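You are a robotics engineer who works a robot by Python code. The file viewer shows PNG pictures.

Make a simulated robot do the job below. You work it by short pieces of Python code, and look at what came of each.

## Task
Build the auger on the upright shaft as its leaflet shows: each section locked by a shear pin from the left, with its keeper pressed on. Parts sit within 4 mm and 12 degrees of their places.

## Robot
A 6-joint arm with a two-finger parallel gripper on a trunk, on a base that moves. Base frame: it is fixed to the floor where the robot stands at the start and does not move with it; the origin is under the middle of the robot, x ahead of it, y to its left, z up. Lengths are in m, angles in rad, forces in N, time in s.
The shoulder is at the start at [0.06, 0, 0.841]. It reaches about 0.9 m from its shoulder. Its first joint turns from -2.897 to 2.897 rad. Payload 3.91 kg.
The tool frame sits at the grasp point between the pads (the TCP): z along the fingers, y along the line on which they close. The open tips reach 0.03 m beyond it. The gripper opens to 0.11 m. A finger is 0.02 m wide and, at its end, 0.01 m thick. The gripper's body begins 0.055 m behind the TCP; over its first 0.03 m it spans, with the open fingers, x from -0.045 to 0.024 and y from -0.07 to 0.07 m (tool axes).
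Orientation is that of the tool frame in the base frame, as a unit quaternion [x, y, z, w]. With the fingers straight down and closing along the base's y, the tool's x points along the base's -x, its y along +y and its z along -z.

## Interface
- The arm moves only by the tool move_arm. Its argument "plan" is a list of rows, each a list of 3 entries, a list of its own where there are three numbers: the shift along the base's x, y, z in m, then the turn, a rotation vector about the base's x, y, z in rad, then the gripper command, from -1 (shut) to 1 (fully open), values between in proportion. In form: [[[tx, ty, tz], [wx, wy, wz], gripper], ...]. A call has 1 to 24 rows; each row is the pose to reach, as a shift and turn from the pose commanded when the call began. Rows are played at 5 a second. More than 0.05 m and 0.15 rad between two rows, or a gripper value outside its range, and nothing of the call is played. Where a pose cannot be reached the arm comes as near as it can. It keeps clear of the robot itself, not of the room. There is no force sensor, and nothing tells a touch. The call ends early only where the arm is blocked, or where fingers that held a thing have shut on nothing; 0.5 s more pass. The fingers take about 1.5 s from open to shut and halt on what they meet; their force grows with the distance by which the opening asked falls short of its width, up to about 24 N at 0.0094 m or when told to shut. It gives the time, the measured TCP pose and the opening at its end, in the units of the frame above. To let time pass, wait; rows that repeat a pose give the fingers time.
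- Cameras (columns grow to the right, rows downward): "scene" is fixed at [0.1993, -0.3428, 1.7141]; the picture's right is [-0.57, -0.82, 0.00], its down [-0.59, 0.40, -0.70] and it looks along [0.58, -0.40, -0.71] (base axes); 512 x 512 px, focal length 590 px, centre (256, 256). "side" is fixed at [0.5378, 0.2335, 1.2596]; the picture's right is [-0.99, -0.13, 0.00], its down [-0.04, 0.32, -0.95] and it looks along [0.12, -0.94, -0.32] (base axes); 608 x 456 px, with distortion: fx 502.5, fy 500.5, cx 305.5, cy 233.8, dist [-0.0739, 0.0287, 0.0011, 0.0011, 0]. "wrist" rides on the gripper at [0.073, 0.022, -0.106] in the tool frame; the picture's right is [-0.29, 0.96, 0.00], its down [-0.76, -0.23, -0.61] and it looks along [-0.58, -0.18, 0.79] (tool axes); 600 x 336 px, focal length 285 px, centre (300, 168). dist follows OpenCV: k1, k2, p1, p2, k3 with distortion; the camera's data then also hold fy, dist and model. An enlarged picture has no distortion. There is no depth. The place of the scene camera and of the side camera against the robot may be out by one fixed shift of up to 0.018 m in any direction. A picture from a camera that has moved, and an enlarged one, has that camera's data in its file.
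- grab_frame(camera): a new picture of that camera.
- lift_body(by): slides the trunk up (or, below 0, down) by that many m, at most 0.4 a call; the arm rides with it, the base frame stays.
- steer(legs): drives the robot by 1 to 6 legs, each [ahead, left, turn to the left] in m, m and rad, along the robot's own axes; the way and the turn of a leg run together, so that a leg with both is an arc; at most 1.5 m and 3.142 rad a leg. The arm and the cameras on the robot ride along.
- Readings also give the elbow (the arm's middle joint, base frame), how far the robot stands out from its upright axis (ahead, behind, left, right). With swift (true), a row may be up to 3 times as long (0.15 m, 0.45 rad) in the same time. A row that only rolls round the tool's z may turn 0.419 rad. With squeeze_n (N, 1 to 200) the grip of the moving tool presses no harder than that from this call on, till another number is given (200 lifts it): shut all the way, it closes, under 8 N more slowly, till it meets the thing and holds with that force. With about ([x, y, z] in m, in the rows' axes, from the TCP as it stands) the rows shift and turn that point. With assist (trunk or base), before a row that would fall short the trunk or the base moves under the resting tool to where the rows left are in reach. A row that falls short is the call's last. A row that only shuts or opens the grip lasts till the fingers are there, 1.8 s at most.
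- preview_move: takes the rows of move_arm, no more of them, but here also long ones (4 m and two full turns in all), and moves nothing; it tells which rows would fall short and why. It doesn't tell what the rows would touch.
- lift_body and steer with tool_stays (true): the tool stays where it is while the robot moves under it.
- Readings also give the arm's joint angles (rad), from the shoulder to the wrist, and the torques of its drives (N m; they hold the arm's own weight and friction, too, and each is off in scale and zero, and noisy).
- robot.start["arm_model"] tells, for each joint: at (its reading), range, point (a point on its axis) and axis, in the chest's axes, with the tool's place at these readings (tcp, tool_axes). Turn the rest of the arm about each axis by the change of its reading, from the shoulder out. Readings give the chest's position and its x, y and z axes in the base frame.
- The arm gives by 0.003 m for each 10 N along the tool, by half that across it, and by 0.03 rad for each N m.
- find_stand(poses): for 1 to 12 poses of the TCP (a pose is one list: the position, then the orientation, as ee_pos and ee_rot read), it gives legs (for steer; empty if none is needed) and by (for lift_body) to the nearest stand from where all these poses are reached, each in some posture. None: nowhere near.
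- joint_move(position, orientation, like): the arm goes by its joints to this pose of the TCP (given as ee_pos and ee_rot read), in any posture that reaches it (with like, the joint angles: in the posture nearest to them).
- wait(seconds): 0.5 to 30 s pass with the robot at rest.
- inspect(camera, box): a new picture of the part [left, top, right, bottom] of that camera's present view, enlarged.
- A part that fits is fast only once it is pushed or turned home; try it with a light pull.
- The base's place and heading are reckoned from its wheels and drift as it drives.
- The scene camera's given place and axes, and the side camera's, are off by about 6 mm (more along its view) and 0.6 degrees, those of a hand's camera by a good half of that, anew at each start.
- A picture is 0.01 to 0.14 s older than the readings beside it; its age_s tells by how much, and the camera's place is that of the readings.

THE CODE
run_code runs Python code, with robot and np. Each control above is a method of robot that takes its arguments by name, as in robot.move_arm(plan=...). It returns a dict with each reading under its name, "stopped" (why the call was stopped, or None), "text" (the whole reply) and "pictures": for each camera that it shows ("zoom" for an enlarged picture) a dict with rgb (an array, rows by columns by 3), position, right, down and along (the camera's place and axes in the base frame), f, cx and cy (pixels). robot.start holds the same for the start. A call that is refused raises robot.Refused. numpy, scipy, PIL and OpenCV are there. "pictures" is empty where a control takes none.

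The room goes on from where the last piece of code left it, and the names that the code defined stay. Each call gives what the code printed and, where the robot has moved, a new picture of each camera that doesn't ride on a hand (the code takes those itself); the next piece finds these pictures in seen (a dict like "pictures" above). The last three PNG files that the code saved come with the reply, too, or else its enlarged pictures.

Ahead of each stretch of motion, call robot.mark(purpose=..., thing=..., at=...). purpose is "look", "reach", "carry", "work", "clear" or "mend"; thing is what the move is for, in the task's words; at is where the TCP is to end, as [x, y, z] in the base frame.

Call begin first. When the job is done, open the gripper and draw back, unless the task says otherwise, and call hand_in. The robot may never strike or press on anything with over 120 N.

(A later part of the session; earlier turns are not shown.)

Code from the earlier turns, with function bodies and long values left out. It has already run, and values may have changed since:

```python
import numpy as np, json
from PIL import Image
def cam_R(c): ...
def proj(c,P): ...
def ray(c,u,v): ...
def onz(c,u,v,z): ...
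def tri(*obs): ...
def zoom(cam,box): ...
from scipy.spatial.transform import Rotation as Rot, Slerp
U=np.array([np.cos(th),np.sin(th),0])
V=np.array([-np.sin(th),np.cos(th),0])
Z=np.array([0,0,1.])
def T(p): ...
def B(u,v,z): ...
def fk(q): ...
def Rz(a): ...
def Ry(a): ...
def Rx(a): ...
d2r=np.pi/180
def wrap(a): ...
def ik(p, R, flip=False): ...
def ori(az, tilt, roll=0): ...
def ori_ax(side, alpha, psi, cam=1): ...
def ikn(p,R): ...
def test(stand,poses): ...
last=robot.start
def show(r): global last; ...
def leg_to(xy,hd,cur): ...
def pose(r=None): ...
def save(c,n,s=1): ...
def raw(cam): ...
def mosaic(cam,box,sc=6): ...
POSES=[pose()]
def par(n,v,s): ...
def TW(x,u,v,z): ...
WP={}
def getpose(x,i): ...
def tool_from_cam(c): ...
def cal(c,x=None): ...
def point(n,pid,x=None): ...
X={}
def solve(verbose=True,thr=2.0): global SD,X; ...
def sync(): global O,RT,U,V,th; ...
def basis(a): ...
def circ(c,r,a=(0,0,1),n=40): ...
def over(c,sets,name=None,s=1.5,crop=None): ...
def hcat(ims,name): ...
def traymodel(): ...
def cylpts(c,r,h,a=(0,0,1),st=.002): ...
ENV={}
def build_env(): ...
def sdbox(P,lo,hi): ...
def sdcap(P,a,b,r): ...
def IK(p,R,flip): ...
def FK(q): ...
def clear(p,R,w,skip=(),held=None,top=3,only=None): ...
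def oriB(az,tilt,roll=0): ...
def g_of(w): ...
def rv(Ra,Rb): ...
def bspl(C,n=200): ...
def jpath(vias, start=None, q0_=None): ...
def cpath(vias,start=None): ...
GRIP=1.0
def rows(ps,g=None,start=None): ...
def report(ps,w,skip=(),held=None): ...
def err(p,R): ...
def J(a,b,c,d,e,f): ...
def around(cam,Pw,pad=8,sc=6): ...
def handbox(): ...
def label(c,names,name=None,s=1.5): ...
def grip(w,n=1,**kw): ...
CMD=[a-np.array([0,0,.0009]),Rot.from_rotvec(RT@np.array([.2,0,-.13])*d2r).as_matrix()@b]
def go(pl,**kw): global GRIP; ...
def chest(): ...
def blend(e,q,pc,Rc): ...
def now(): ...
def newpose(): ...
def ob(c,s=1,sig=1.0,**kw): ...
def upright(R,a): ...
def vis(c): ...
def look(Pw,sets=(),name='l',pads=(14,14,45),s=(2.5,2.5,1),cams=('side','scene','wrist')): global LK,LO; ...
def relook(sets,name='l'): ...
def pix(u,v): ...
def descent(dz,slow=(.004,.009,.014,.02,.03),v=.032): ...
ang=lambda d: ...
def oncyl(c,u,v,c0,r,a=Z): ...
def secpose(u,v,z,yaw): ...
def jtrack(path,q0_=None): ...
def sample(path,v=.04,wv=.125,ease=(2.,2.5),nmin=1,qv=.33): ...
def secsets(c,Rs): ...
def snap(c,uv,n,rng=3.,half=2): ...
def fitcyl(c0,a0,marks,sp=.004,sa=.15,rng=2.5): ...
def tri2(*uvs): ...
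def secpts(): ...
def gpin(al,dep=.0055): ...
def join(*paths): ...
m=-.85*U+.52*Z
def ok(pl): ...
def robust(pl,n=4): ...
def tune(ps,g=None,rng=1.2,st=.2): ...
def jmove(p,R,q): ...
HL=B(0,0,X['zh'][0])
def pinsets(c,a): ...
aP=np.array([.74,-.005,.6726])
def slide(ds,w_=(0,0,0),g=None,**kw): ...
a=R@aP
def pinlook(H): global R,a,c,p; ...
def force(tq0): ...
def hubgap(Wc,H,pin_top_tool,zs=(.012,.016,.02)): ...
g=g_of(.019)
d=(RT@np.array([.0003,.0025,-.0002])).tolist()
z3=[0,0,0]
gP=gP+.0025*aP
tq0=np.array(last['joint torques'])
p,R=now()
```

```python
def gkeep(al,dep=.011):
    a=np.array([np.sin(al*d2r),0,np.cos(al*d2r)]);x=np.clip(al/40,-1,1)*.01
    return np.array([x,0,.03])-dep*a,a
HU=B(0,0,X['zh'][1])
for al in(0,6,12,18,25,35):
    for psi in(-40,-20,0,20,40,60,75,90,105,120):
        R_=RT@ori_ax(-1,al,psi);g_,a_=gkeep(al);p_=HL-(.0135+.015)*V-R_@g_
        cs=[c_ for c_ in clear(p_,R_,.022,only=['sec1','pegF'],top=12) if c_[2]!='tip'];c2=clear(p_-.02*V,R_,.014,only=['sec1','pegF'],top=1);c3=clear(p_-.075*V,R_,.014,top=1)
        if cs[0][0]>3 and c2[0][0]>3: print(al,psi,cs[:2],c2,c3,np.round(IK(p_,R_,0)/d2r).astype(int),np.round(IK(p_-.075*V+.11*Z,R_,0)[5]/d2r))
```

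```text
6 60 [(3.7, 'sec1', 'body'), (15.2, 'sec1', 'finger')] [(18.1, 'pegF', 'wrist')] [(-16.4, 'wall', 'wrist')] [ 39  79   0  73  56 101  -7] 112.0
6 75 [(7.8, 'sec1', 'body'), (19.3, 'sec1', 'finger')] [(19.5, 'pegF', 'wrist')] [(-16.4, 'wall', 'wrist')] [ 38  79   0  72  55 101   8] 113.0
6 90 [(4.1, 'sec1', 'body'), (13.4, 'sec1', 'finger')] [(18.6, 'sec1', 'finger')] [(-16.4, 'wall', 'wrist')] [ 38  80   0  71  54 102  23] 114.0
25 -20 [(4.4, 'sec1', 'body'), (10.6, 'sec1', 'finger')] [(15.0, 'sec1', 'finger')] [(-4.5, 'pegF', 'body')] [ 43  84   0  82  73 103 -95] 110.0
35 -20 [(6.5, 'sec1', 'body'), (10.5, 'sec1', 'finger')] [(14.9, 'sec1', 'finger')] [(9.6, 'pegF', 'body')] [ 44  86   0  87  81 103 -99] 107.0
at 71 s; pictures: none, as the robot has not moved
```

```python
for al in(2,4,6):
    for psi in(75,84,90):
        R_=RT@ori_ax(-1,al,psi);g_,a_=gkeep(al,.009);p_=HL-(.0135+.015)*V-R_@g_
        print(al,psi,[c_ for c_ in clear(p_,R_,.022,only=['sec1','pegF'],top=12) if c_[2]!='tip'][:3],np.round(IK(p_-.025*V+.11*Z,R_,0)[5]/d2r))
AK=4;gK,aK=gkeep(AK,.009)
for k in('keepA','keepB'):
  for az in(-20,10,40):
    R_=oriB(az,AK);p_=WP[k](X)-R_@gK;q=IK(p_,R_,0);print(k,az,clear(p_,R_,.028,[k]),None if q is None else np.round(q/d2r))
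Rg=oriB(5,AK);pg=WP['keepA'](X)-Rg@gK
p0=CMD[0]-.003*V;R0=CMD[1];back=p0+.03*V+.012*m
print(min(clear(*a_,.021)[0] for a_ in cpath([(back,R0)],(p0,R0))[40::10]))
path=jpath([(back+.05*m+.035*V,R0,0),(back+.08*m+.07*Z+.07*V,R0,0),(B(.10,.17,.93),oriB(-5,20),0),(pg+.09*Z,Rg,0),(pg+.04*Z,Rg,0),(pg+.002*Z,Rg,0)],(back,R0))
ps=sample(path,wv=.14,ease=(2,3.5));report(ps,.024,['keepA'])
```

```text
2 75 [(7.6, 'pegF', 'wrist'), (8.3, 'sec1', 'body'), (14.6, 'pegF', 'fore')] 111.0
2 84 [(7.8, 'pegF', 'wrist'), (8.3, 'sec1', 'body'), (14.8, 'pegF', 'fore')] 111.0
2 90 [(7.8, 'pegF', 'wrist'), (8.3, 'sec1', 'body'), (14.8, 'pegF', 'fore')] 112.0
4 75 [(9.8, 'sec1', 'body'), (14.0, 'pegF', 'wrist'), (21.0, 'pegF', 'fore')] 110.0
4 84 [(9.6, 'sec1', 'body'), (14.3, 'pegF', 'wrist'), (18.1, 'sec1', 'finger')] 110.0
4 90 [(7.9, 'sec1', 'body'), (14.3, 'pegF', 'wrist'), (15.7, 'sec1', 'finger')] 110.0
6 75 [(8.1, 'sec1', 'body'), (19.5, 'sec1', 'finger'), (20.4, 'pegF', 'wrist')] 108.0
6 84 [(7.0, 'sec1', 'body'), (16.0, 'sec1', 'finger'), (20.8, 'pegF', 'wrist')] 108.0
6 90 [(5.6, 'sec1', 'body'), (13.6, 'sec1', 'finger'), (20.9, 'pegF', 'wrist')] 109.0
keepA -20 [(33.9, 'secN', 'cam'), (34.4, 'bush', 'tip'), (47.7, 'leaflet', 'body')] [-12.  74.   0.  52.  -3.  51.  34.]
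keepA 10 [(29.5, 'bush', 'tip'), (39.0, 'leaflet', 'body'), (40.3, 'secN', 'cam')] [-11.  73.   0.  53.  -0.  50.   1.]
keepA 40 [(20.4, 'bush', 'tip'), (35.9, 'leaflet', 'body'), (55.8, 'secN', 'body')] [-10.  74.   0.  52.   3.  51. -31.]
keepB -20 [(-7.3, 'pinB', 'finger'), (-4.3, 'holderB', 'tip'), (0.5, 'holderA', 'tip')] None
keepB 10 [(-4.0, 'holderB', 'tip'), (-2.8, 'pinB', 'finger'), (1.1, 'holderA', 'tip')] [-19.  98.   0.  -1.  -1.  79.  10.]
keepB 40 [(-0.5, 'holderA', 'tip'), (4.4, 'holderB', 'tip'), (7.9, 'pinB', 'finger')] [-19.  99.   0.  -3.   1.  80. -21.]
(4.0, 'sec1', 'tip')
[-0.034  0.079  0.827] [-37  61   0 118 -96  67  67] [(10.0, 'sec1', 'finger'), (42.5, 'shaft', 'tip')]
[-0.053  0.098  0.848] [-42  57   0 119 -90  68  65] [(15.9, 'sec1', 'tip'), (47.1, 'secN', 'body')]
[-0.07   0.115  0.877] [-47  50   0 120 -80  68  59] [(46.3, 'sec1', 'tip'), (63.4, 'secN', 'body')]
[-0.077  0.122  0.888] [-47  45   0 118 -71  66  53] [(58.4, 'sec1', 'tip'), (68.7, 'secN', 'body')]
[-0.076  0.126  0.889] [-45  43   0 116 -64  63  50] [(59.1, 'sec1', 'tip'), (68.4, 'secN', 'body')]
[-0.073  0.132  0.886] [-43  41   0 114 -59  61  47] [(55.2, 'sec1', 'tip'), (68.3, 'secN', 'body')]
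[-0.066  0.138  0.883] [-40  40   0 111 -53  58  45] [(48.9, 'sec1', 'tip'), (69.6, 'secN', 'body')]
[-0.056  0.146  0.881] [-37  40   0 109 -48  56  43] [(41.7, 'sec1', 'tip'), (74.2, 'secN', 'body')]
[-0.041  0.154  0.879] [-35  39   0 106 -43  53  41] [(36.2, 'sec1', 'tip'), (68.4, 'secN', 'finger')]
[-0.022  0.162  0.879] [-32  39   0 103 -37  50  38] [(35.5, 'sec1', 'tip'), (53.5, 'secN', 'tip')]
[0.002 0.17  0.881] [-29  39   0  99 -32  48  36] [(38.2, 'sec1', 'tip'), (45.8, 'secN', 'tip')]
[0.031 0.175 0.884] [-25  40   0  95 -26  46  33] [(47.9, 'secN', 'tip'), (49.8, 'sec1', 'tip')]
[0.067 0.177 0.889] [-22  42   0  90 -20  44  30] [(53.8, 'secN', 'tip'), (66.6, 'sec1', 'tip')]
[0.105 0.176 0.891] [-18  44   0  84 -15  44  26] [(54.3, 'secN', 'tip'), (85.9, 'sec1', 'tip')]
[0.143 0.172 0.886] [-16  49   0  76 -10  46  21] [(65.3, 'secN', 'tip'), (106.0, 'sec1', 'tip')]
[0.176 0.168 0.868] [-13  55   0  68  -5  49  15] [(81.3, 'secN', 'tip'), (98.0, 'leaflet', 'tip')]
[0.197 0.166 0.837] [-12  61   0  60  -2  53  10] [(77.0, 'leaflet', 'tip'), (89.6, 'bush', 'tip')]
[0.206 0.165 0.8  ] [-11  67   0  55  -1  53   7] [(54.7, 'bush', 'tip'), (55.7, 'leaflet', 'body')]
[0.207 0.165 0.772] [-11  70   0  54  -1  52   7] [(39.1, 'bush', 'tip'), (44.7, 'leaflet', 'body')]
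[0.207 0.165 0.754] [-11  72   0  53  -1  50   7] [(33.0, 'bush', 'tip'), (40.1, 'leaflet', 'body')]
[0.207 0.165 0.748] [-11  73   0  53  -1  50   7] [(31.7, 'bush', 'tip'), (38.7, 'leaflet', 'body')]
at 71 s; pictures: none, as the robot has not moved
```

```python
def sl(Ra,Rb,t): return Rot.from_rotvec(rv(Ra,Rb)*t).as_matrix()@Ra
path=cpath([(back+.06*m+.04*V,sl(R0,Rg,.05)),(B(-.06,.16,.92),sl(R0,Rg,.3)),(B(.10,.165,.93),sl(R0,Rg,.75)),(pg+.11*Z,Rg),(pg+.04*Z,Rg),(pg+.001*Z,Rg)],(back,R0))
c1=min(clear(*a_,.024,['keepA'])[0] for a_ in path[::4]);print(c1);assert c1[0]>6
slide([(.4,-2,0),(.6,-3.6,0),(.6,-3.6,0)]);p,R=newpose();print(force(tq0))
robot.mark(purpose='clear',thing='first shear pin',at=back.tolist())
g=g_of(.021)
go([[z3,z3,g]]+rows(sample(cpath([(CMD[0]+.015*V,R0),(back,R0)],CMD),v=.02),g,CMD));p,R=newpose()
look([HL+.025*V,HL-.03*V],pinsets(HL+.0204*V,-V)[:3],name='l0',s=(3,2.2,.9),pads=(12,10,25),cams=('side','wrist'))
ps=sample(path,wv=.14,ease=(2,3.5));pl=rows(ps,[g,g,g_of(.028),g_of(.028)],CMD);assert ok(pl)
robot.mark(purpose='reach',thing='first keeper',at=pg.tolist())
go(pl);p,R=newpose();err(pg,Rg)
def keepsets(c,a): return [circ(c+.0008*a,.0073,a,20),circ(c+.015*a,.0073,a,20)]
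c=WP['keepA'](X);look([c,c-.015*Z],keepsets(c,-Z),s=(3,3,1.2),pads=(12,12,35))
```

```text
(7.4, 'sec1', 'finger')
t 72.0 stopped None pos [0.8014, -0.8189, 0.814] rot [-0.567, 0.608, -0.518, 0.2] w 0.0127 
 q [ -27.6   63.9    0.   117.3 -106.4   67.8   69.4] tq [0.54, -14.33, -0.56, 2.02, 0.28, 1.54, 0.27] chest [0.3914, -0.9628, 1.0402] base [0.3891, -0.9611, 0.359]
 off cmd [0.08 1.41 0.6  0.05 0.08 0.02] reading-cam [-0.8  0.   0.4]
[-2.  -1.4  1.5]
t 73.6 stopped None pos [0.7829, -0.7954, 0.8195] rot [-0.567, 0.607, -0.519, 0.2] w 0.0206 
 q [-33.8  62.6   0.  116.8 -99.4  67.4  67.4] tq [-0.24, -13.51, -0.73, 0.27, 0.02, 1.25, 0.22] chest [0.3914, -0.963, 1.0402] base [0.3892, -0.9612, 0.359]
 off cmd [ 0.94 -0.56  0.36 -0.08  0.09 -0.03] reading-cam [-0.  -0.1 -0.1]
t 77.3 stopped None pos [0.9659, -0.6243, 0.7463] rot [-0.219, 0.975, 0.007, 0.033] w 0.0266 
 q [-11.1  73.4   0.   52.6  -0.4  50.1   6.5] tq [-0.09, -21.12, -0.74, -7.38, 0.03, -0.12, 0.22] chest [0.3922, -0.963, 1.0402] base [0.3892, -0.9611, 0.359]
 off cmd [ 0.66  0.96 -0.33  0.1   0.19  0.03] reading-cam [-0.5 -0.4 -0.1]
err mm (u,v,z) [0.655  0.9608 0.6678] deg [0.0967 0.194  0.0349]
at 77 s; pictures: scene, side, l0.png, l.png
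```

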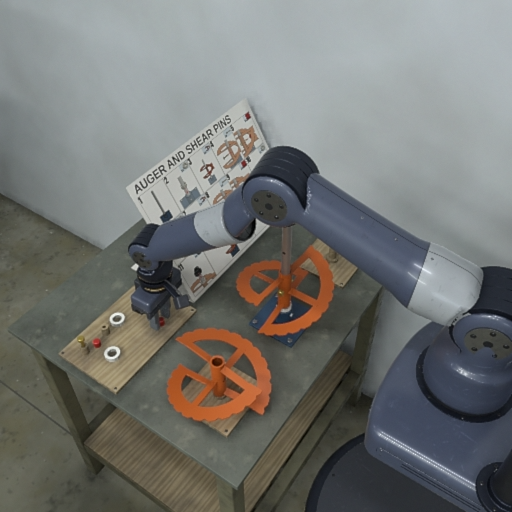

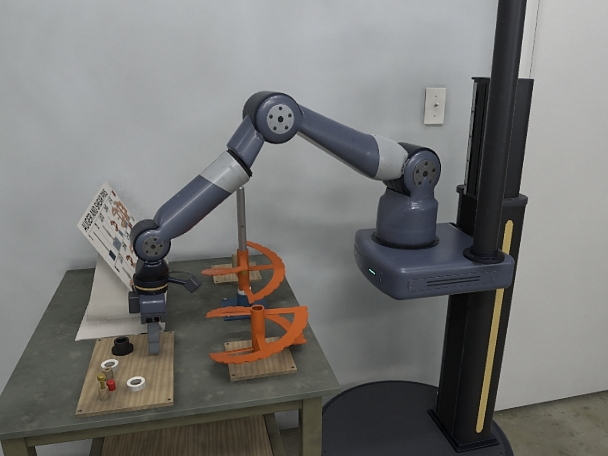

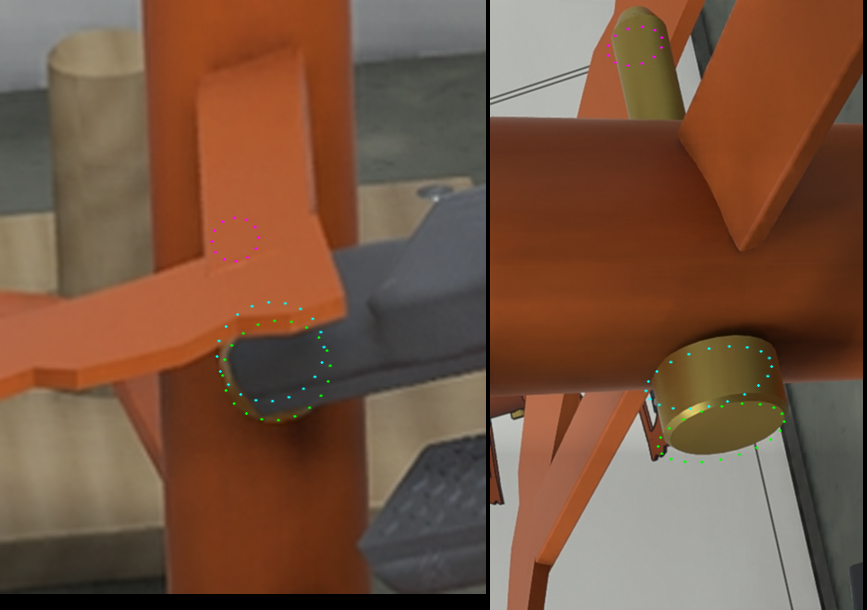

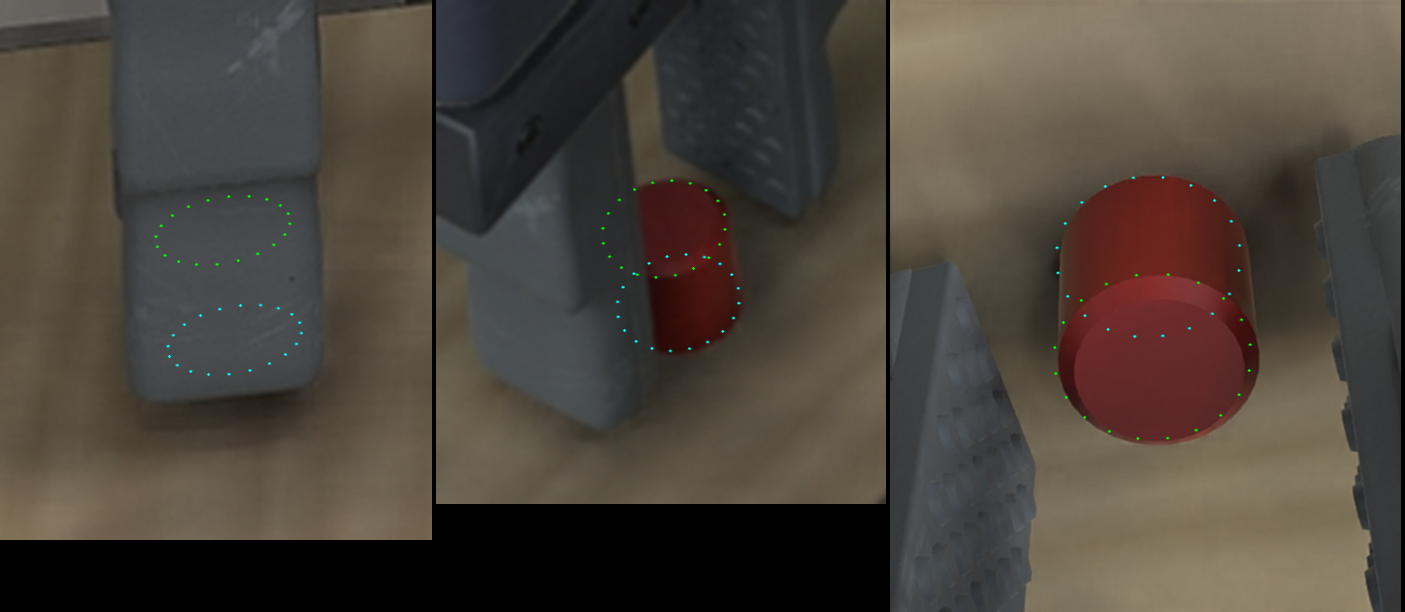

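```python
cc,u,v=pix(1159,370);ob(cc,1,1.5,keepA=(u,v))
d=(RT@np.array([-.0004,-.0004,-.0005])).tolist()
go([[d,z3,GRIP],[d,z3,-1]],squeeze_n=14);p,R=newpose()
gK1=R.T@(WP['keepA'](X)-p);print(gK1,gK);gK1[1]=0;aK1=-R.T@Z
ENV.pop('keepA');ENV['pin1']=np.vstack([cylpts(HL+.02*V,.007,.007,-V),cylpts(HL+.02*V,.0032,.049,-V)]);HELD=cylpts(gK1,.0073,.015,aK1)
Rk=RT@ori_ax(-1,AK,84);prek=HL-.052*V-Rk@gK1;m2=.85*U+.52*Z
p,R=CMD[0].copy(),CMD[1].copy()
path=cpath([(p+.06*Z,R),(B(.19,.15,.93),sl(R,Rk,.1)),(B(.16,.0,1.0),sl(R,Rk,.4)),(prek+.11*m2+.09*Z+.005*V,sl(R,Rk,.9)),(prek+.08*m2+.005*Z,Rk),(prek+.04*m2-.005*Z,Rk),(prek,Rk)],CMD)
ps=sample(path,wv=.145,v=.045,ease=(2,3.5));report(ps,.014,held=HELD);print(len(ps))
```

```text
t 78.5 stopped None pos [0.9658, -0.6244, 0.7466] rot [-0.22, 0.975, 0.008, 0.033] w 0.0139 
 q [-11.   73.3   0.   52.9  -0.4  49.9   6.5] tq [-0.25, -20.54, -0.69, -7.7, -0.09, -0.13, 0.3] chest [0.3921, -0.9629, 1.0402] base [0.3892, -0.9611, 0.359]
 off cmd [ 0.62  0.58  0.25  0.13  0.14 -0.02] reading-cam [-0.2  0.3  0.1]
[ 0.0006 -0.0002  0.0218] [0.0004 0.     0.021 ]
[0.206 0.164 0.764] [-11  71   0  54   0  51   7] [(38.1, 'bush', 'tip'), (42.2, 'leaflet', 'body')]
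[0.204 0.162 0.804] [-10  67   0  55   1  55   6] [(54.4, 'leaflet', 'body'), (59.2, 'bush', 'tip')]
[0.2   0.154 0.848] [-9 63  0 55  4 61  6] [(71.4, 'leaflet', 'body'), (94.4, 'bush', 'held')]
[0.193 0.14  0.889] [-7 59  0 54  7 68  5] [(80.5, 'leaflet', 'body'), (112.4, 'secN', 'tip')]
[0.186 0.117 0.926] [-3 57  0 52 12 76  5] [(95.9, 'leaflet', 'body'), (124.1, 'sec1', 'tip')]
[0.178 0.088 0.951] [ 2 56  0 50 16 84  6] [(108.7, 'leaflet', 'body'), (127.3, 'sec1', 'tip')]
[0.17  0.06  0.967] [ 6 57  0 48 21 90  7] [(116.5, 'leaflet', 'body'), (132.4, 'shaft', 'body')]
[0.162 0.035 0.976] [10 58  0 46 25 96  9] [(122.4, 'leaflet', 'body'), (125.9, 'shaft', 'body')]
[0.154 0.014 0.98 ] [ 14  59   0  45  29 101  12] [(121.2, 'shaft', 'tip'), (127.0, 'leaflet', 'body')]
[ 0.146 -0.003  0.981] [ 17  61   0  44  34 105  15] [(110.1, 'shaft', 'tip'), (130.7, 'leaflet', 'body')]
[ 0.137 -0.017  0.979] [ 20  62   0  45  38 107  18] [(100.6, 'shaft', 'tip'), (134.2, 'leaflet', 'body')]
[ 0.128 -0.03   0.974] [ 23  64   0  46  42 110  21] [(92.3, 'shaft', 'tip'), (117.1, 'wall', 'wrist')]
[ 0.119 -0.04   0.967] [ 26  65   0  48  46 111  24] [(85.0, 'shaft', 'tip'), (93.5, 'wall', 'wrist')]
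[ 0.109 -0.05   0.957] [ 28  67   0  50  50 112  27] [(73.1, 'wall', 'wrist'), (78.4, 'shaft', 'tip')]
[ 0.099 -0.059  0.943] [ 30  69   0  53  54 112  30] [(56.0, 'wall', 'wrist'), (72.7, 'shaft', 'tip')]
[ 0.087 -0.067  0.919] [ 33  72   0  55  57 112  31] [(42.2, 'wall', 'wrist'), (66.7, 'shaft', 'tip')]
[ 0.072 -0.072  0.879] [ 35  76   0  58  59 110  30] [(34.1, 'wall', 'wrist'), (38.9, 'sec1', 'body')]
[ 0.05  -0.073  0.841] [ 37  80   0  60  58 109  27] [(23.8, 'sec1', 'finger'), (32.1, 'wall', 'wrist')]
[ 0.025 -0.074  0.819] [ 38  81   0  63  56 107  23] [(16.1, 'sec1', 'finger'), (16.5, 'pin1', 'tip')]
[ 0.007 -0.074  0.809] [ 40  82   0  66  54 106  20] [(8.1, 'pin1', 'held'), (17.5, 'pegF', 'wrist')]
[-0.    -0.074  0.806] [ 40  82   0  67  53 106  19] [(8.9, 'pin1', 'held'), (14.1, 'pegF', 'wrist')]
21
at 79 s; pictures: scene, side
```

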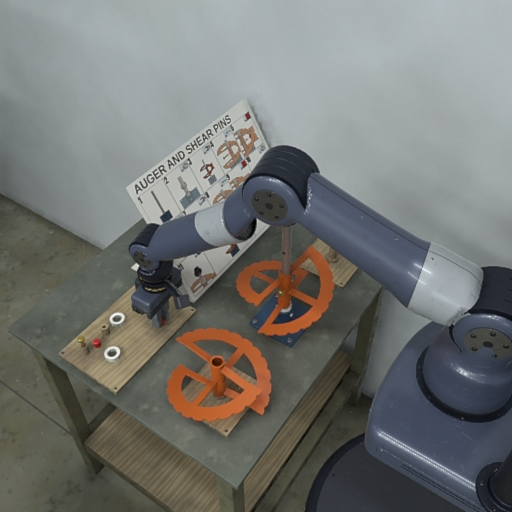

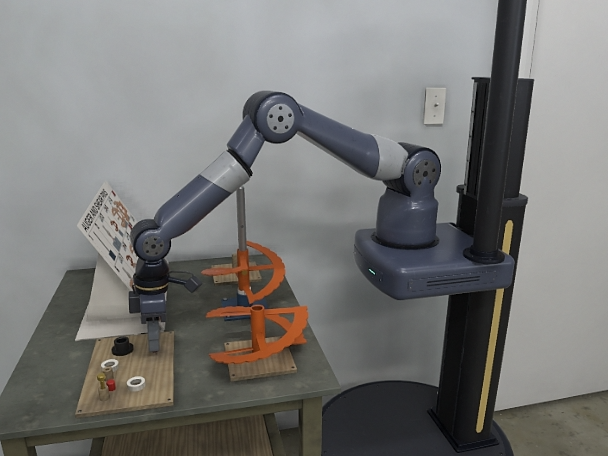

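```python
path=cpath([(p+.06*Z,R),(B(.18,.15,.90),sl(R,Rk,.1)),(B(.14,.0,.965),sl(R,Rk,.4)),(prek+.09*m2+.07*Z+.005*V,sl(R,Rk,.9)),(prek+.075*m2+.0*Z,Rk),(prek+.04*m2-.005*Z,Rk),(prek,Rk)],CMD)
ps=sample(path,wv=.145,v=.04,ease=(2,4));c1=min(clear(*a_,.014,['pin1'],HELD)[0] for a_ in path[::3]);print(len(ps),c1,jtrack(ps)[:,5].max()/d2r);pl=rows(ps,start=CMD);assert c1[0]>10 and ok(pl)
robot.mark(purpose='carry',thing='first keeper',at=(prek+.023*V).tolist())
go(pl)
def keeplook(H):
    global p,R,c,a
    p,R=newpose();c=p+R@gK1;a=R@aK1;print('keeper top',T(c))
    look([c,H+.025*V],keepsets(c,a)+pinsets(H+.0197*V-.0005*Z,-V)[:3]+[[H-t*V for t in np.arange(.013,.06,.004)]],s=(3,2.6,1.5),pads=(12,10,22))
keeplook(HL)
```

```text
21 (14.9, 'sec1', 'finger') 110.16525258370378
t 83.0 stopped None pos [0.8555, -0.9225, 0.8064] rot [0.388, 0.62, 0.421, -0.536] w 0.0138 
 q [ 40.3  81.6   0.   66.7  53.1 105.8  18.7] tq [-0.23, -18.88, -0.65, -3.83, 0.34, 1.3, 0.26] chest [0.3913, -0.965, 1.0408] base [0.3892, -0.9611, 0.359]
 off cmd [ 0.14 -0.85  0.6  -0.05 -0.25 -0.14] reading-cam [-0.5 -1.3 -0.3]
keeper top [ 0.0002 -0.0529  0.8058]
at 83 s; pictures: scene, side, l.png
```

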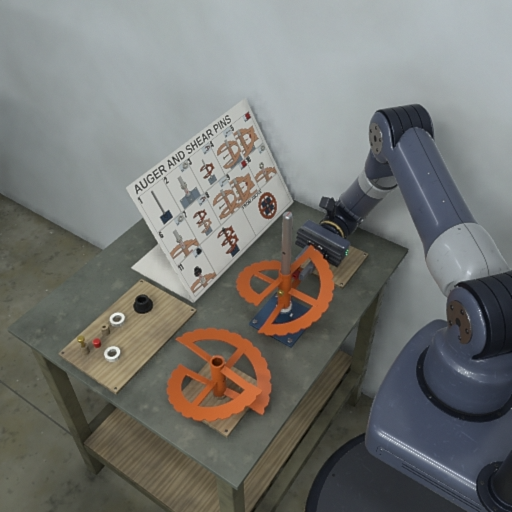

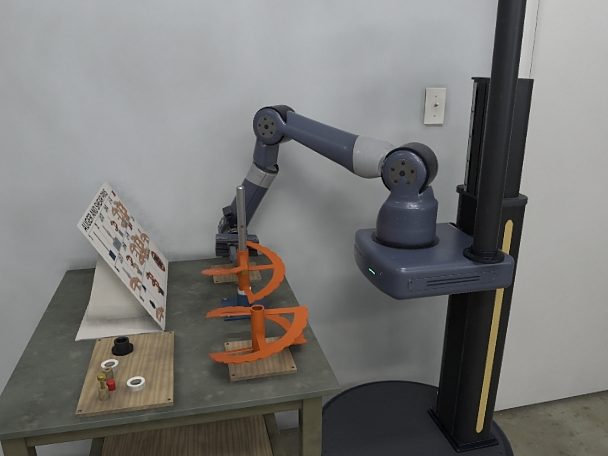

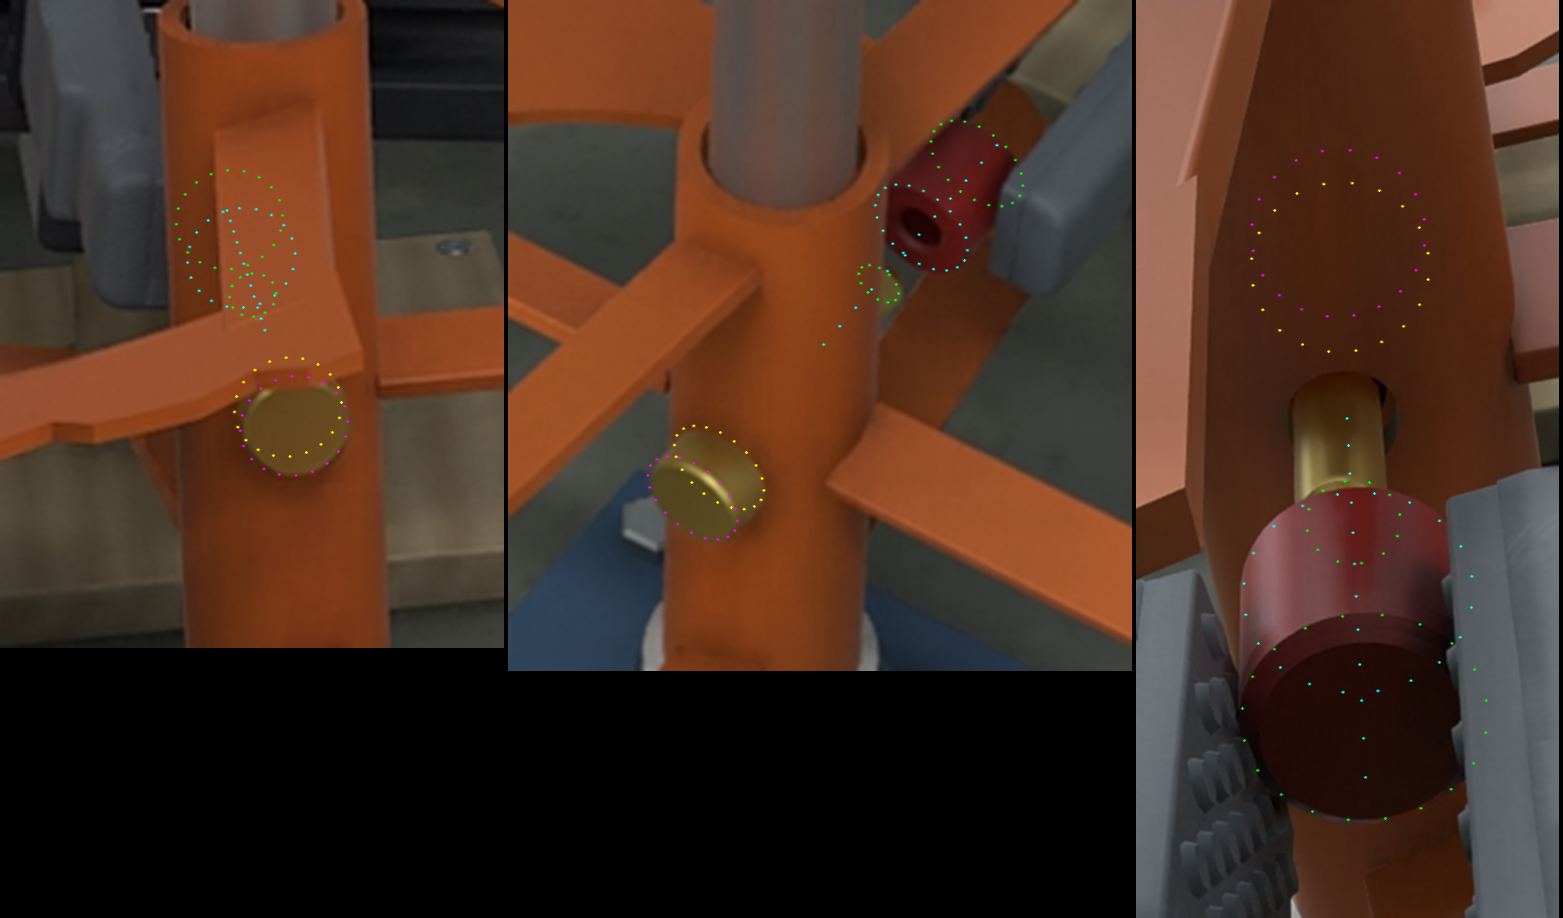

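```python
look([c,HL+.022*V],[],s=(3,5,1.5),pads=(8,6,22),cams=('scene','wrist'))
im=np.array(Image.open('l.png'));Image.fromarray((255*(im/255.)**.7).astype(np.uint8)).save('l.png')
C2=around('scene',handbox());label(C2,vis(C2),'c2',2.5);C1=around('side',handbox());label(C1,vis(C1),'c1',2.5);
```

```text
scene {'ri++': (565, 314), 'ro++': (444, 248), 'fb+-': (779, 615), 'ri+-': (862, 477), 'ro+-': (986, 546), 'fb--': (768, 660)}
side {'fb++': (358, 307), 'ri++': (347, 177), 'ro++': (227, 174), 'ri+-': (636, 186), 'ro+-': (753, 189), 'fb-+': (354, 365)}
at 83 s; pictures: l.png, c2.png, c1.png
```

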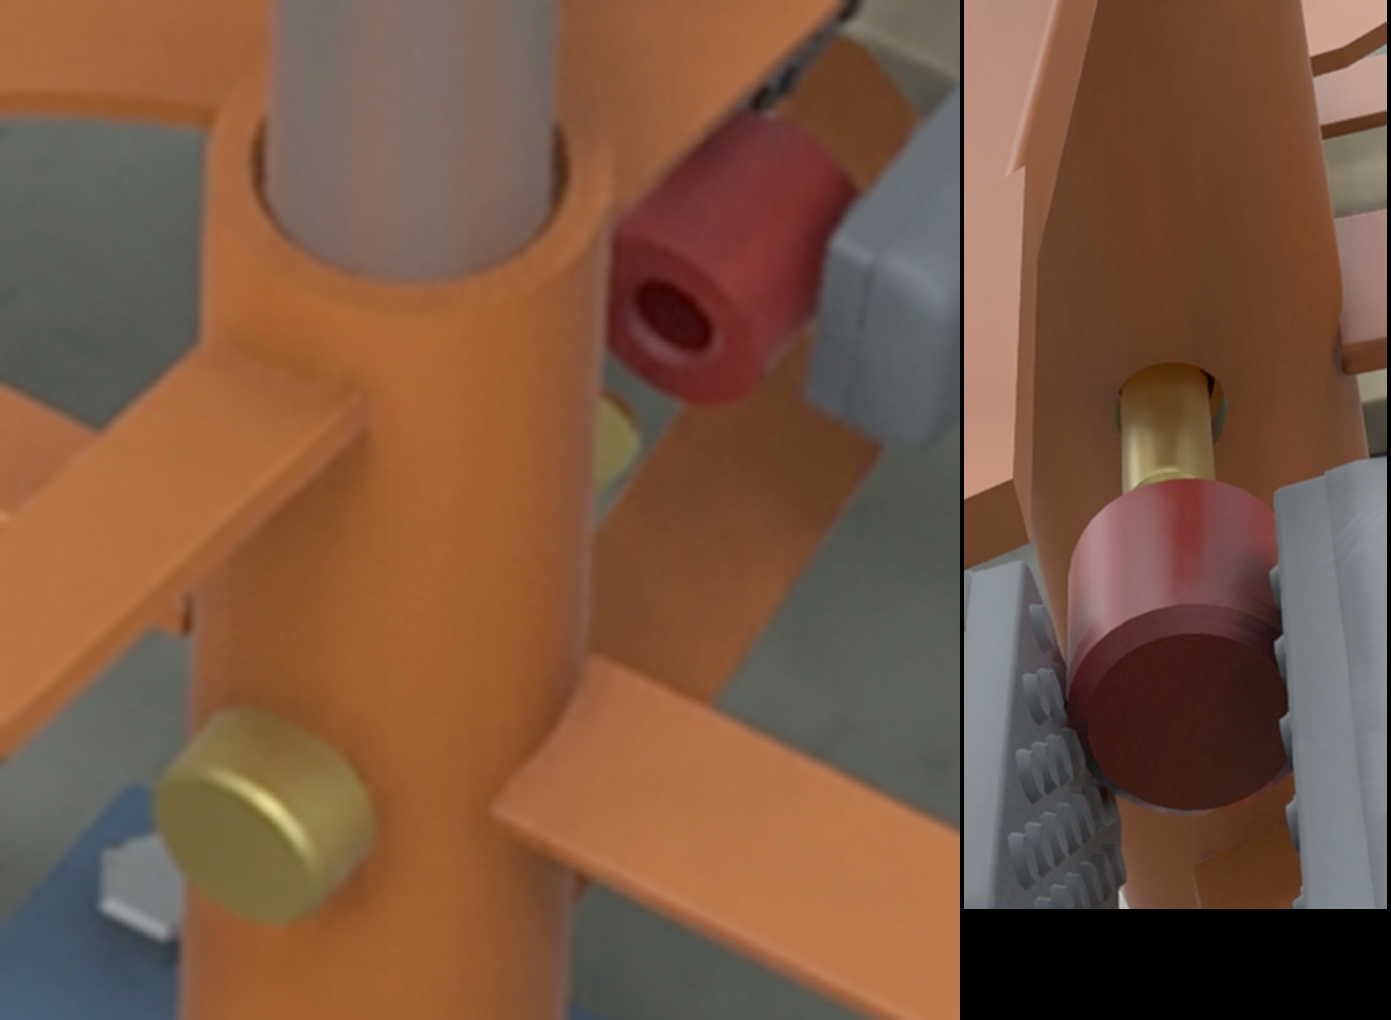

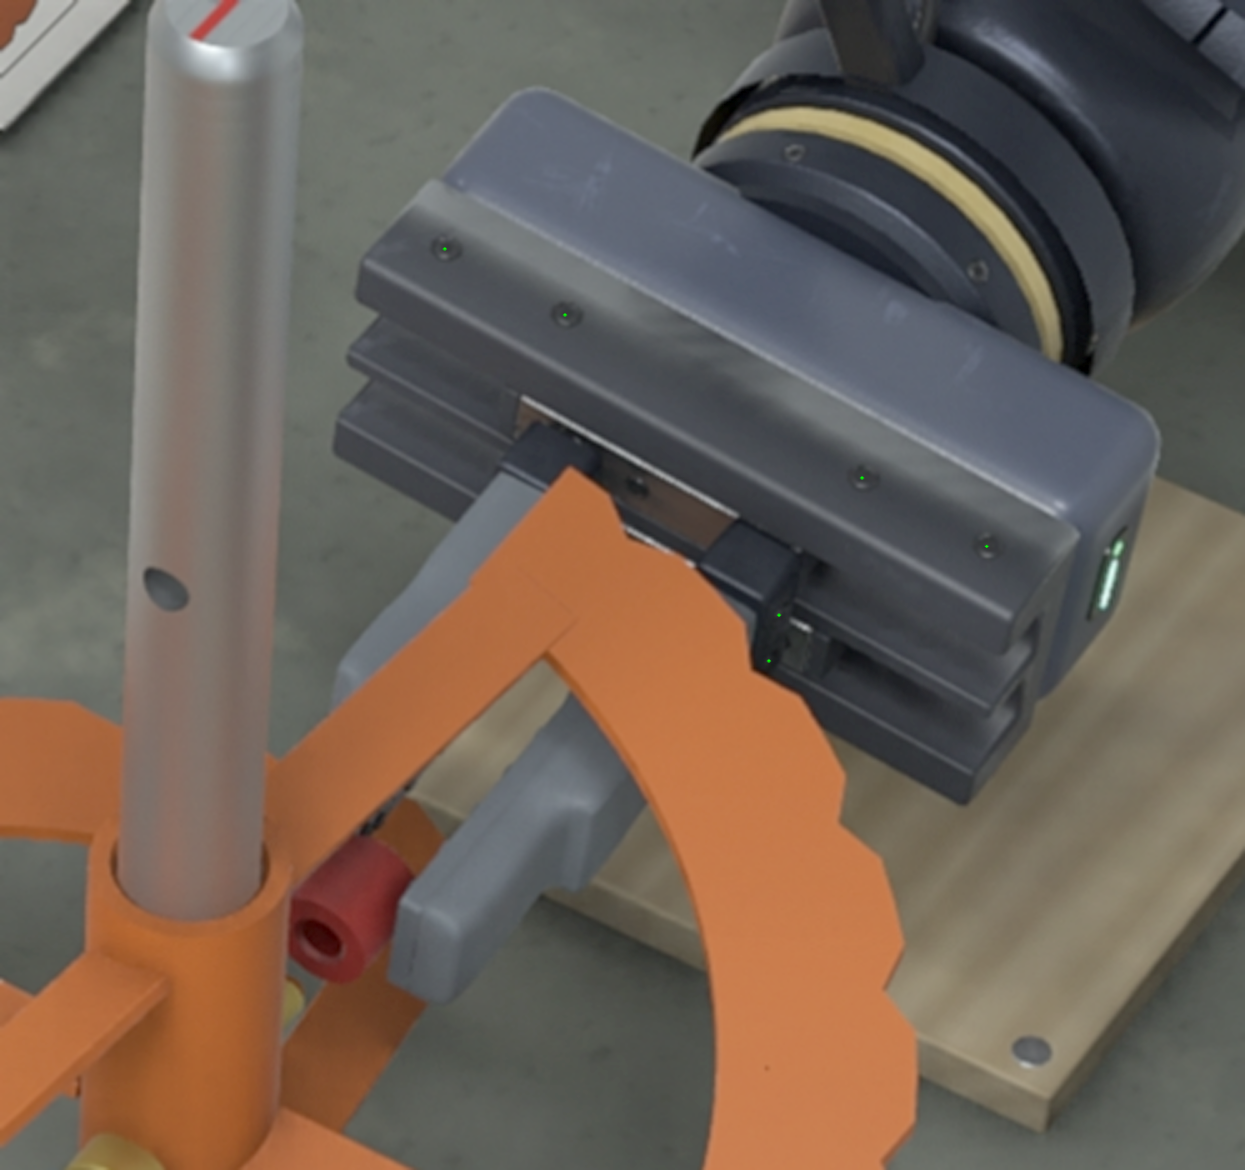

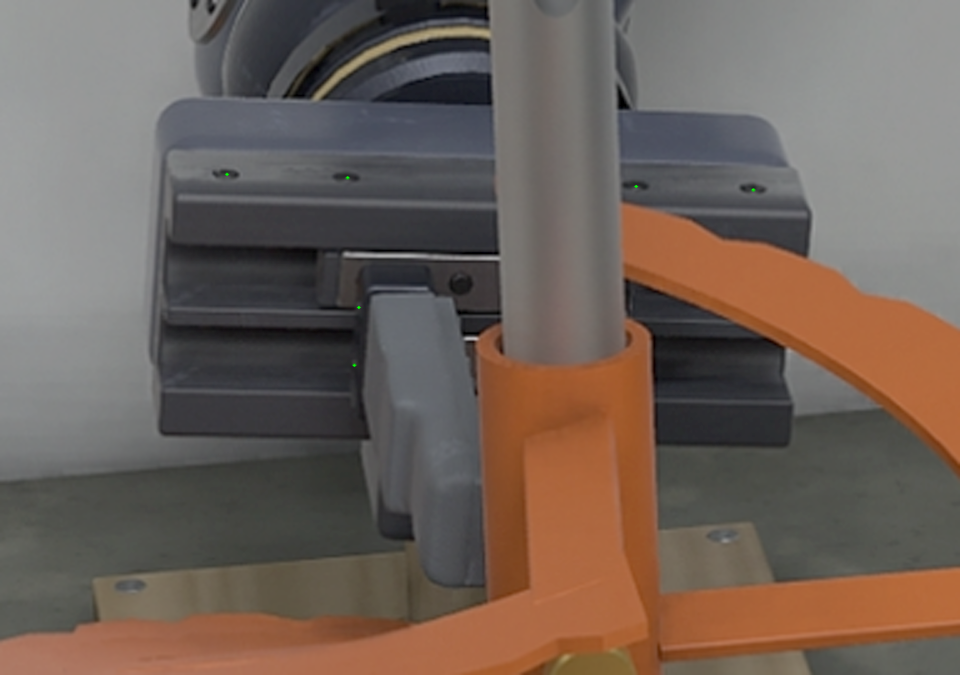

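```python
ob(C2,2.5,**{'ri++':(566,315),'ro++':(445,249),'ri+-':(863,478),'ro+-':(987,547)});ob(C1,2.5,**{'ri++':(345,177),'ro++':(225,174),'ri+-':(635,186),'ro+-':(753,188)})
WP['hubLr']=lambda x:TW(x,0,-.0134,x['zh'][0]);k,u,v=pix(1170,410);ob(k,1,2.5,hubLr=(u,v))
pid=len(POSES)-1;solve(['O','th','zh','wrist_t',f'pose{pid}']);sync();HL=B(0,0,X['zh'][0]);HU=B(0,0,X['zh'][1]);p,R=getpose(X,pid)
ck,ak=fitcyl(p+R@gK1,R@aK1,[((.0072,None),[(1069,620),(1069,660),(785,350)]),((.0072,.015),[(1185,479),(1130,492),(1250,498),(710,405),(660,390),(625,358)]),((.0072,.001),[(1190,604),(1130,620),(1250,618),(790,122),(830,155)]),((0,.015),[(677,317)])],sp=.001,sa=.005,rng=1.2)
cp,ap=fitcyl(HL+.0197*V-.0005*Z,-V,[((.00315,None),[(1121,420),(1122,470),(1211,420),(1214,465),(615,482)]),((.00315,.0465),[(1168,469),(1145,476),(635,430),(615,403)]),((.007,.0006),[(157,820),(185,880),(270,922),(225,912)]),((.007,.007),[(250,707),(330,742),(375,815)])],sp=.001,sa=.01,rng=1.2)
print('mouth',T(ck+.015*ak),'tip',T(cp+.048*ap),R.T@(ck-p))
```

```text
rms 0.5767932536281397
  out scene 0 tip+- [-2.3485  1.3212]
wrist_t [ 0.0018 -0.0015 -0.0044] +- [0.0002 0.0001 0.0003]
O [ 0.8294 -0.8512] +- [0.0002 0.0002]
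th [0.3561] +- [0.001]
zh [0.8052 0.9153] +- [0.0003 0.0004]
pose26 [ 0.0002 -0.0001 -0.     -0.0001  0.     -0.0002] +- [0.0003 0.0003 0.0002 0.001  0.001  0.0009]
res [ 1.1 -1.4  1.  -1.1 -0.7 -0.9  1.   1.3  1.3  0.6  0.9  0.7  1.9  0.8 -0.9  0.2] sd [0.11 0.16 0.11 0.27 0.42]
centre [ 0.0002 -0.0526  0.8057] axis [-0.0001  0.9999  0.0155]
res [ 0.5  0.4 -0.1  0.  -0.6  1.  -1.5 -0.5 -0.7  0.1 -1.1  0.1 -0.1  0.2  0.1  0.5] sd [0.25 0.18 0.32 0.36 0.45]
centre [-0.0005  0.02    0.8045] axis [-0.0008 -1.      0.0044]
mouth [ 0.0002 -0.0376  0.8059] tip [-0.0005 -0.028   0.8047] [ 0.0006 -0.0002  0.0222]
at 83 s; pictures: none, as the robot has not moved
```

```python
gK1=R.T@(ck-p);aK1=R.T@(ak+R@aK1)/2
robot.mark(purpose='work',thing='first keeper',at=(p+.024*V).tolist())
slide([(-.5,3,-.8),(-.7,7,-1.1),(-.7,8,-1.1)])
def keeplook(H):
    global p,R,c,a
    p,R=newpose();c=p+R@gK1;a=R@aK1;print('keeper mouth',T(c+.015*a))
    look([c,H+.035*V],keepsets(c,a)+pinsets(cp,ap)[:3],s=(3,3,1.5),pads=(12,8,22))
    im=np.array(Image.open('l.png'));Image.fromarray((255*(im/255.)**.75).astype(np.uint8)).save('l.png')
keeplook(HL)
```

```text
t 83.8 stopped None pos [0.8519, -0.9137, 0.8064] rot [0.387, 0.621, 0.42, -0.537] w 0.0138 
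 q [ 39.5  81.3   0.   68.   53.5 105.   18.2] tq [-0.05, -18.94, -0.73, -3.2, 0.48, 1.2, 0.24] chest [0.3913, -0.9649, 1.0408] base [0.3892, -0.9611, 0.359]
 off cmd [ 0.38  0.28  1.27 -0.02 -0.09 -0.05] reading-cam [-0.3 -0.9  0.1]
keeper mouth [-0.0005 -0.0283  0.8054]
at 84 s; pictures: scene, side, l.png
```

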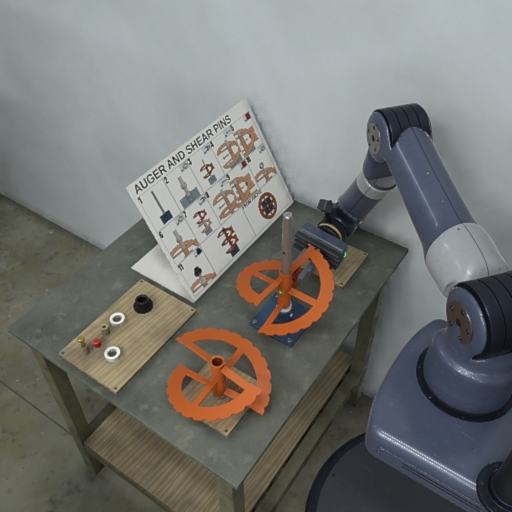

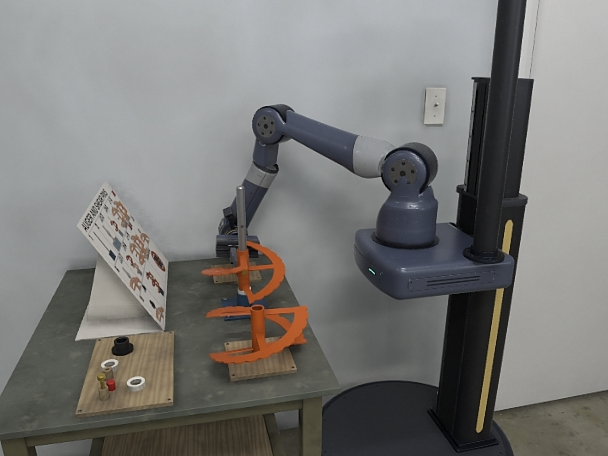

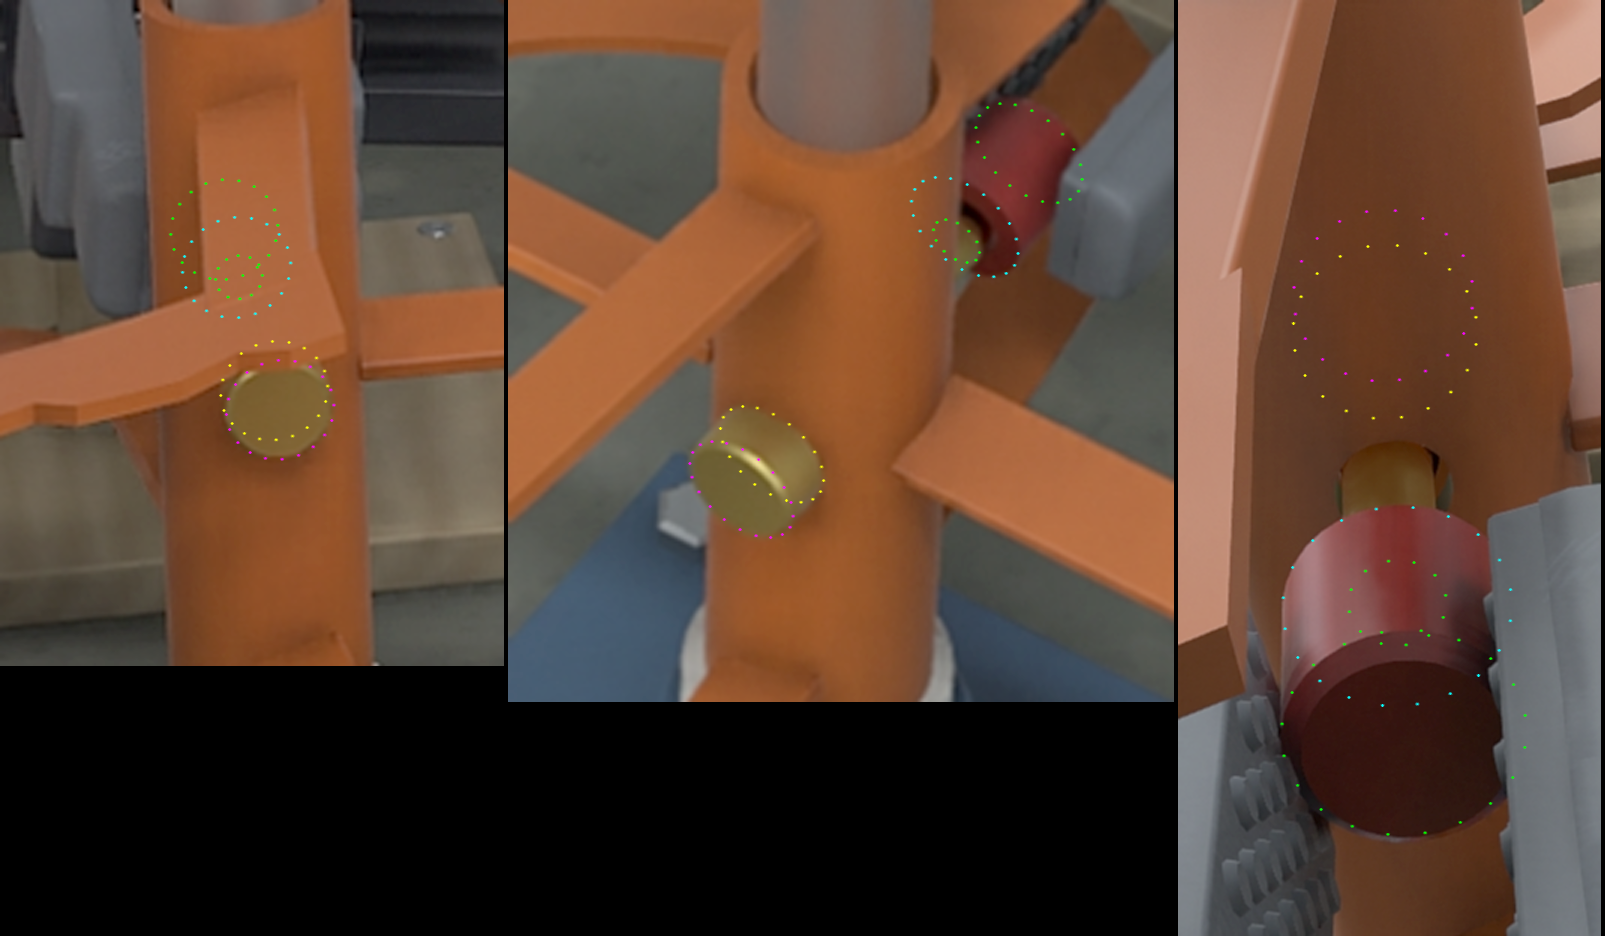

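```python
tq0=np.array(last['joint torques'])
slide([(0,.5,-.5),(0,2,-.5),(0,4,-.5),(0,6,-.5),(0,7,-.5)],squeeze_n=20);print(force(tq0));keeplook(HL)
```

```text
t 85.0 stopped None pos [0.8491, -0.9068, 0.8041] rot [0.388, 0.621, 0.421, -0.535] w 0.0137 
 q [ 38.9  81.2   0.   68.9  54.  104.2  17.7] tq [-0.01, -18.7, -0.72, -2.84, 0.38, 1.15, 0.23] chest [0.3913, -0.9649, 1.0409] base [0.3892, -0.9611, 0.359]
 off cmd [ 0.27  0.23  0.07 -0.07 -0.12 -0.12] reading-cam [-0.4 -0.4 -0.5]
[-0.8  0.2 -0.2]
keeper mouth [-0.0005 -0.0214  0.8037]
at 85 s; pictures: scene, side, l.png
```

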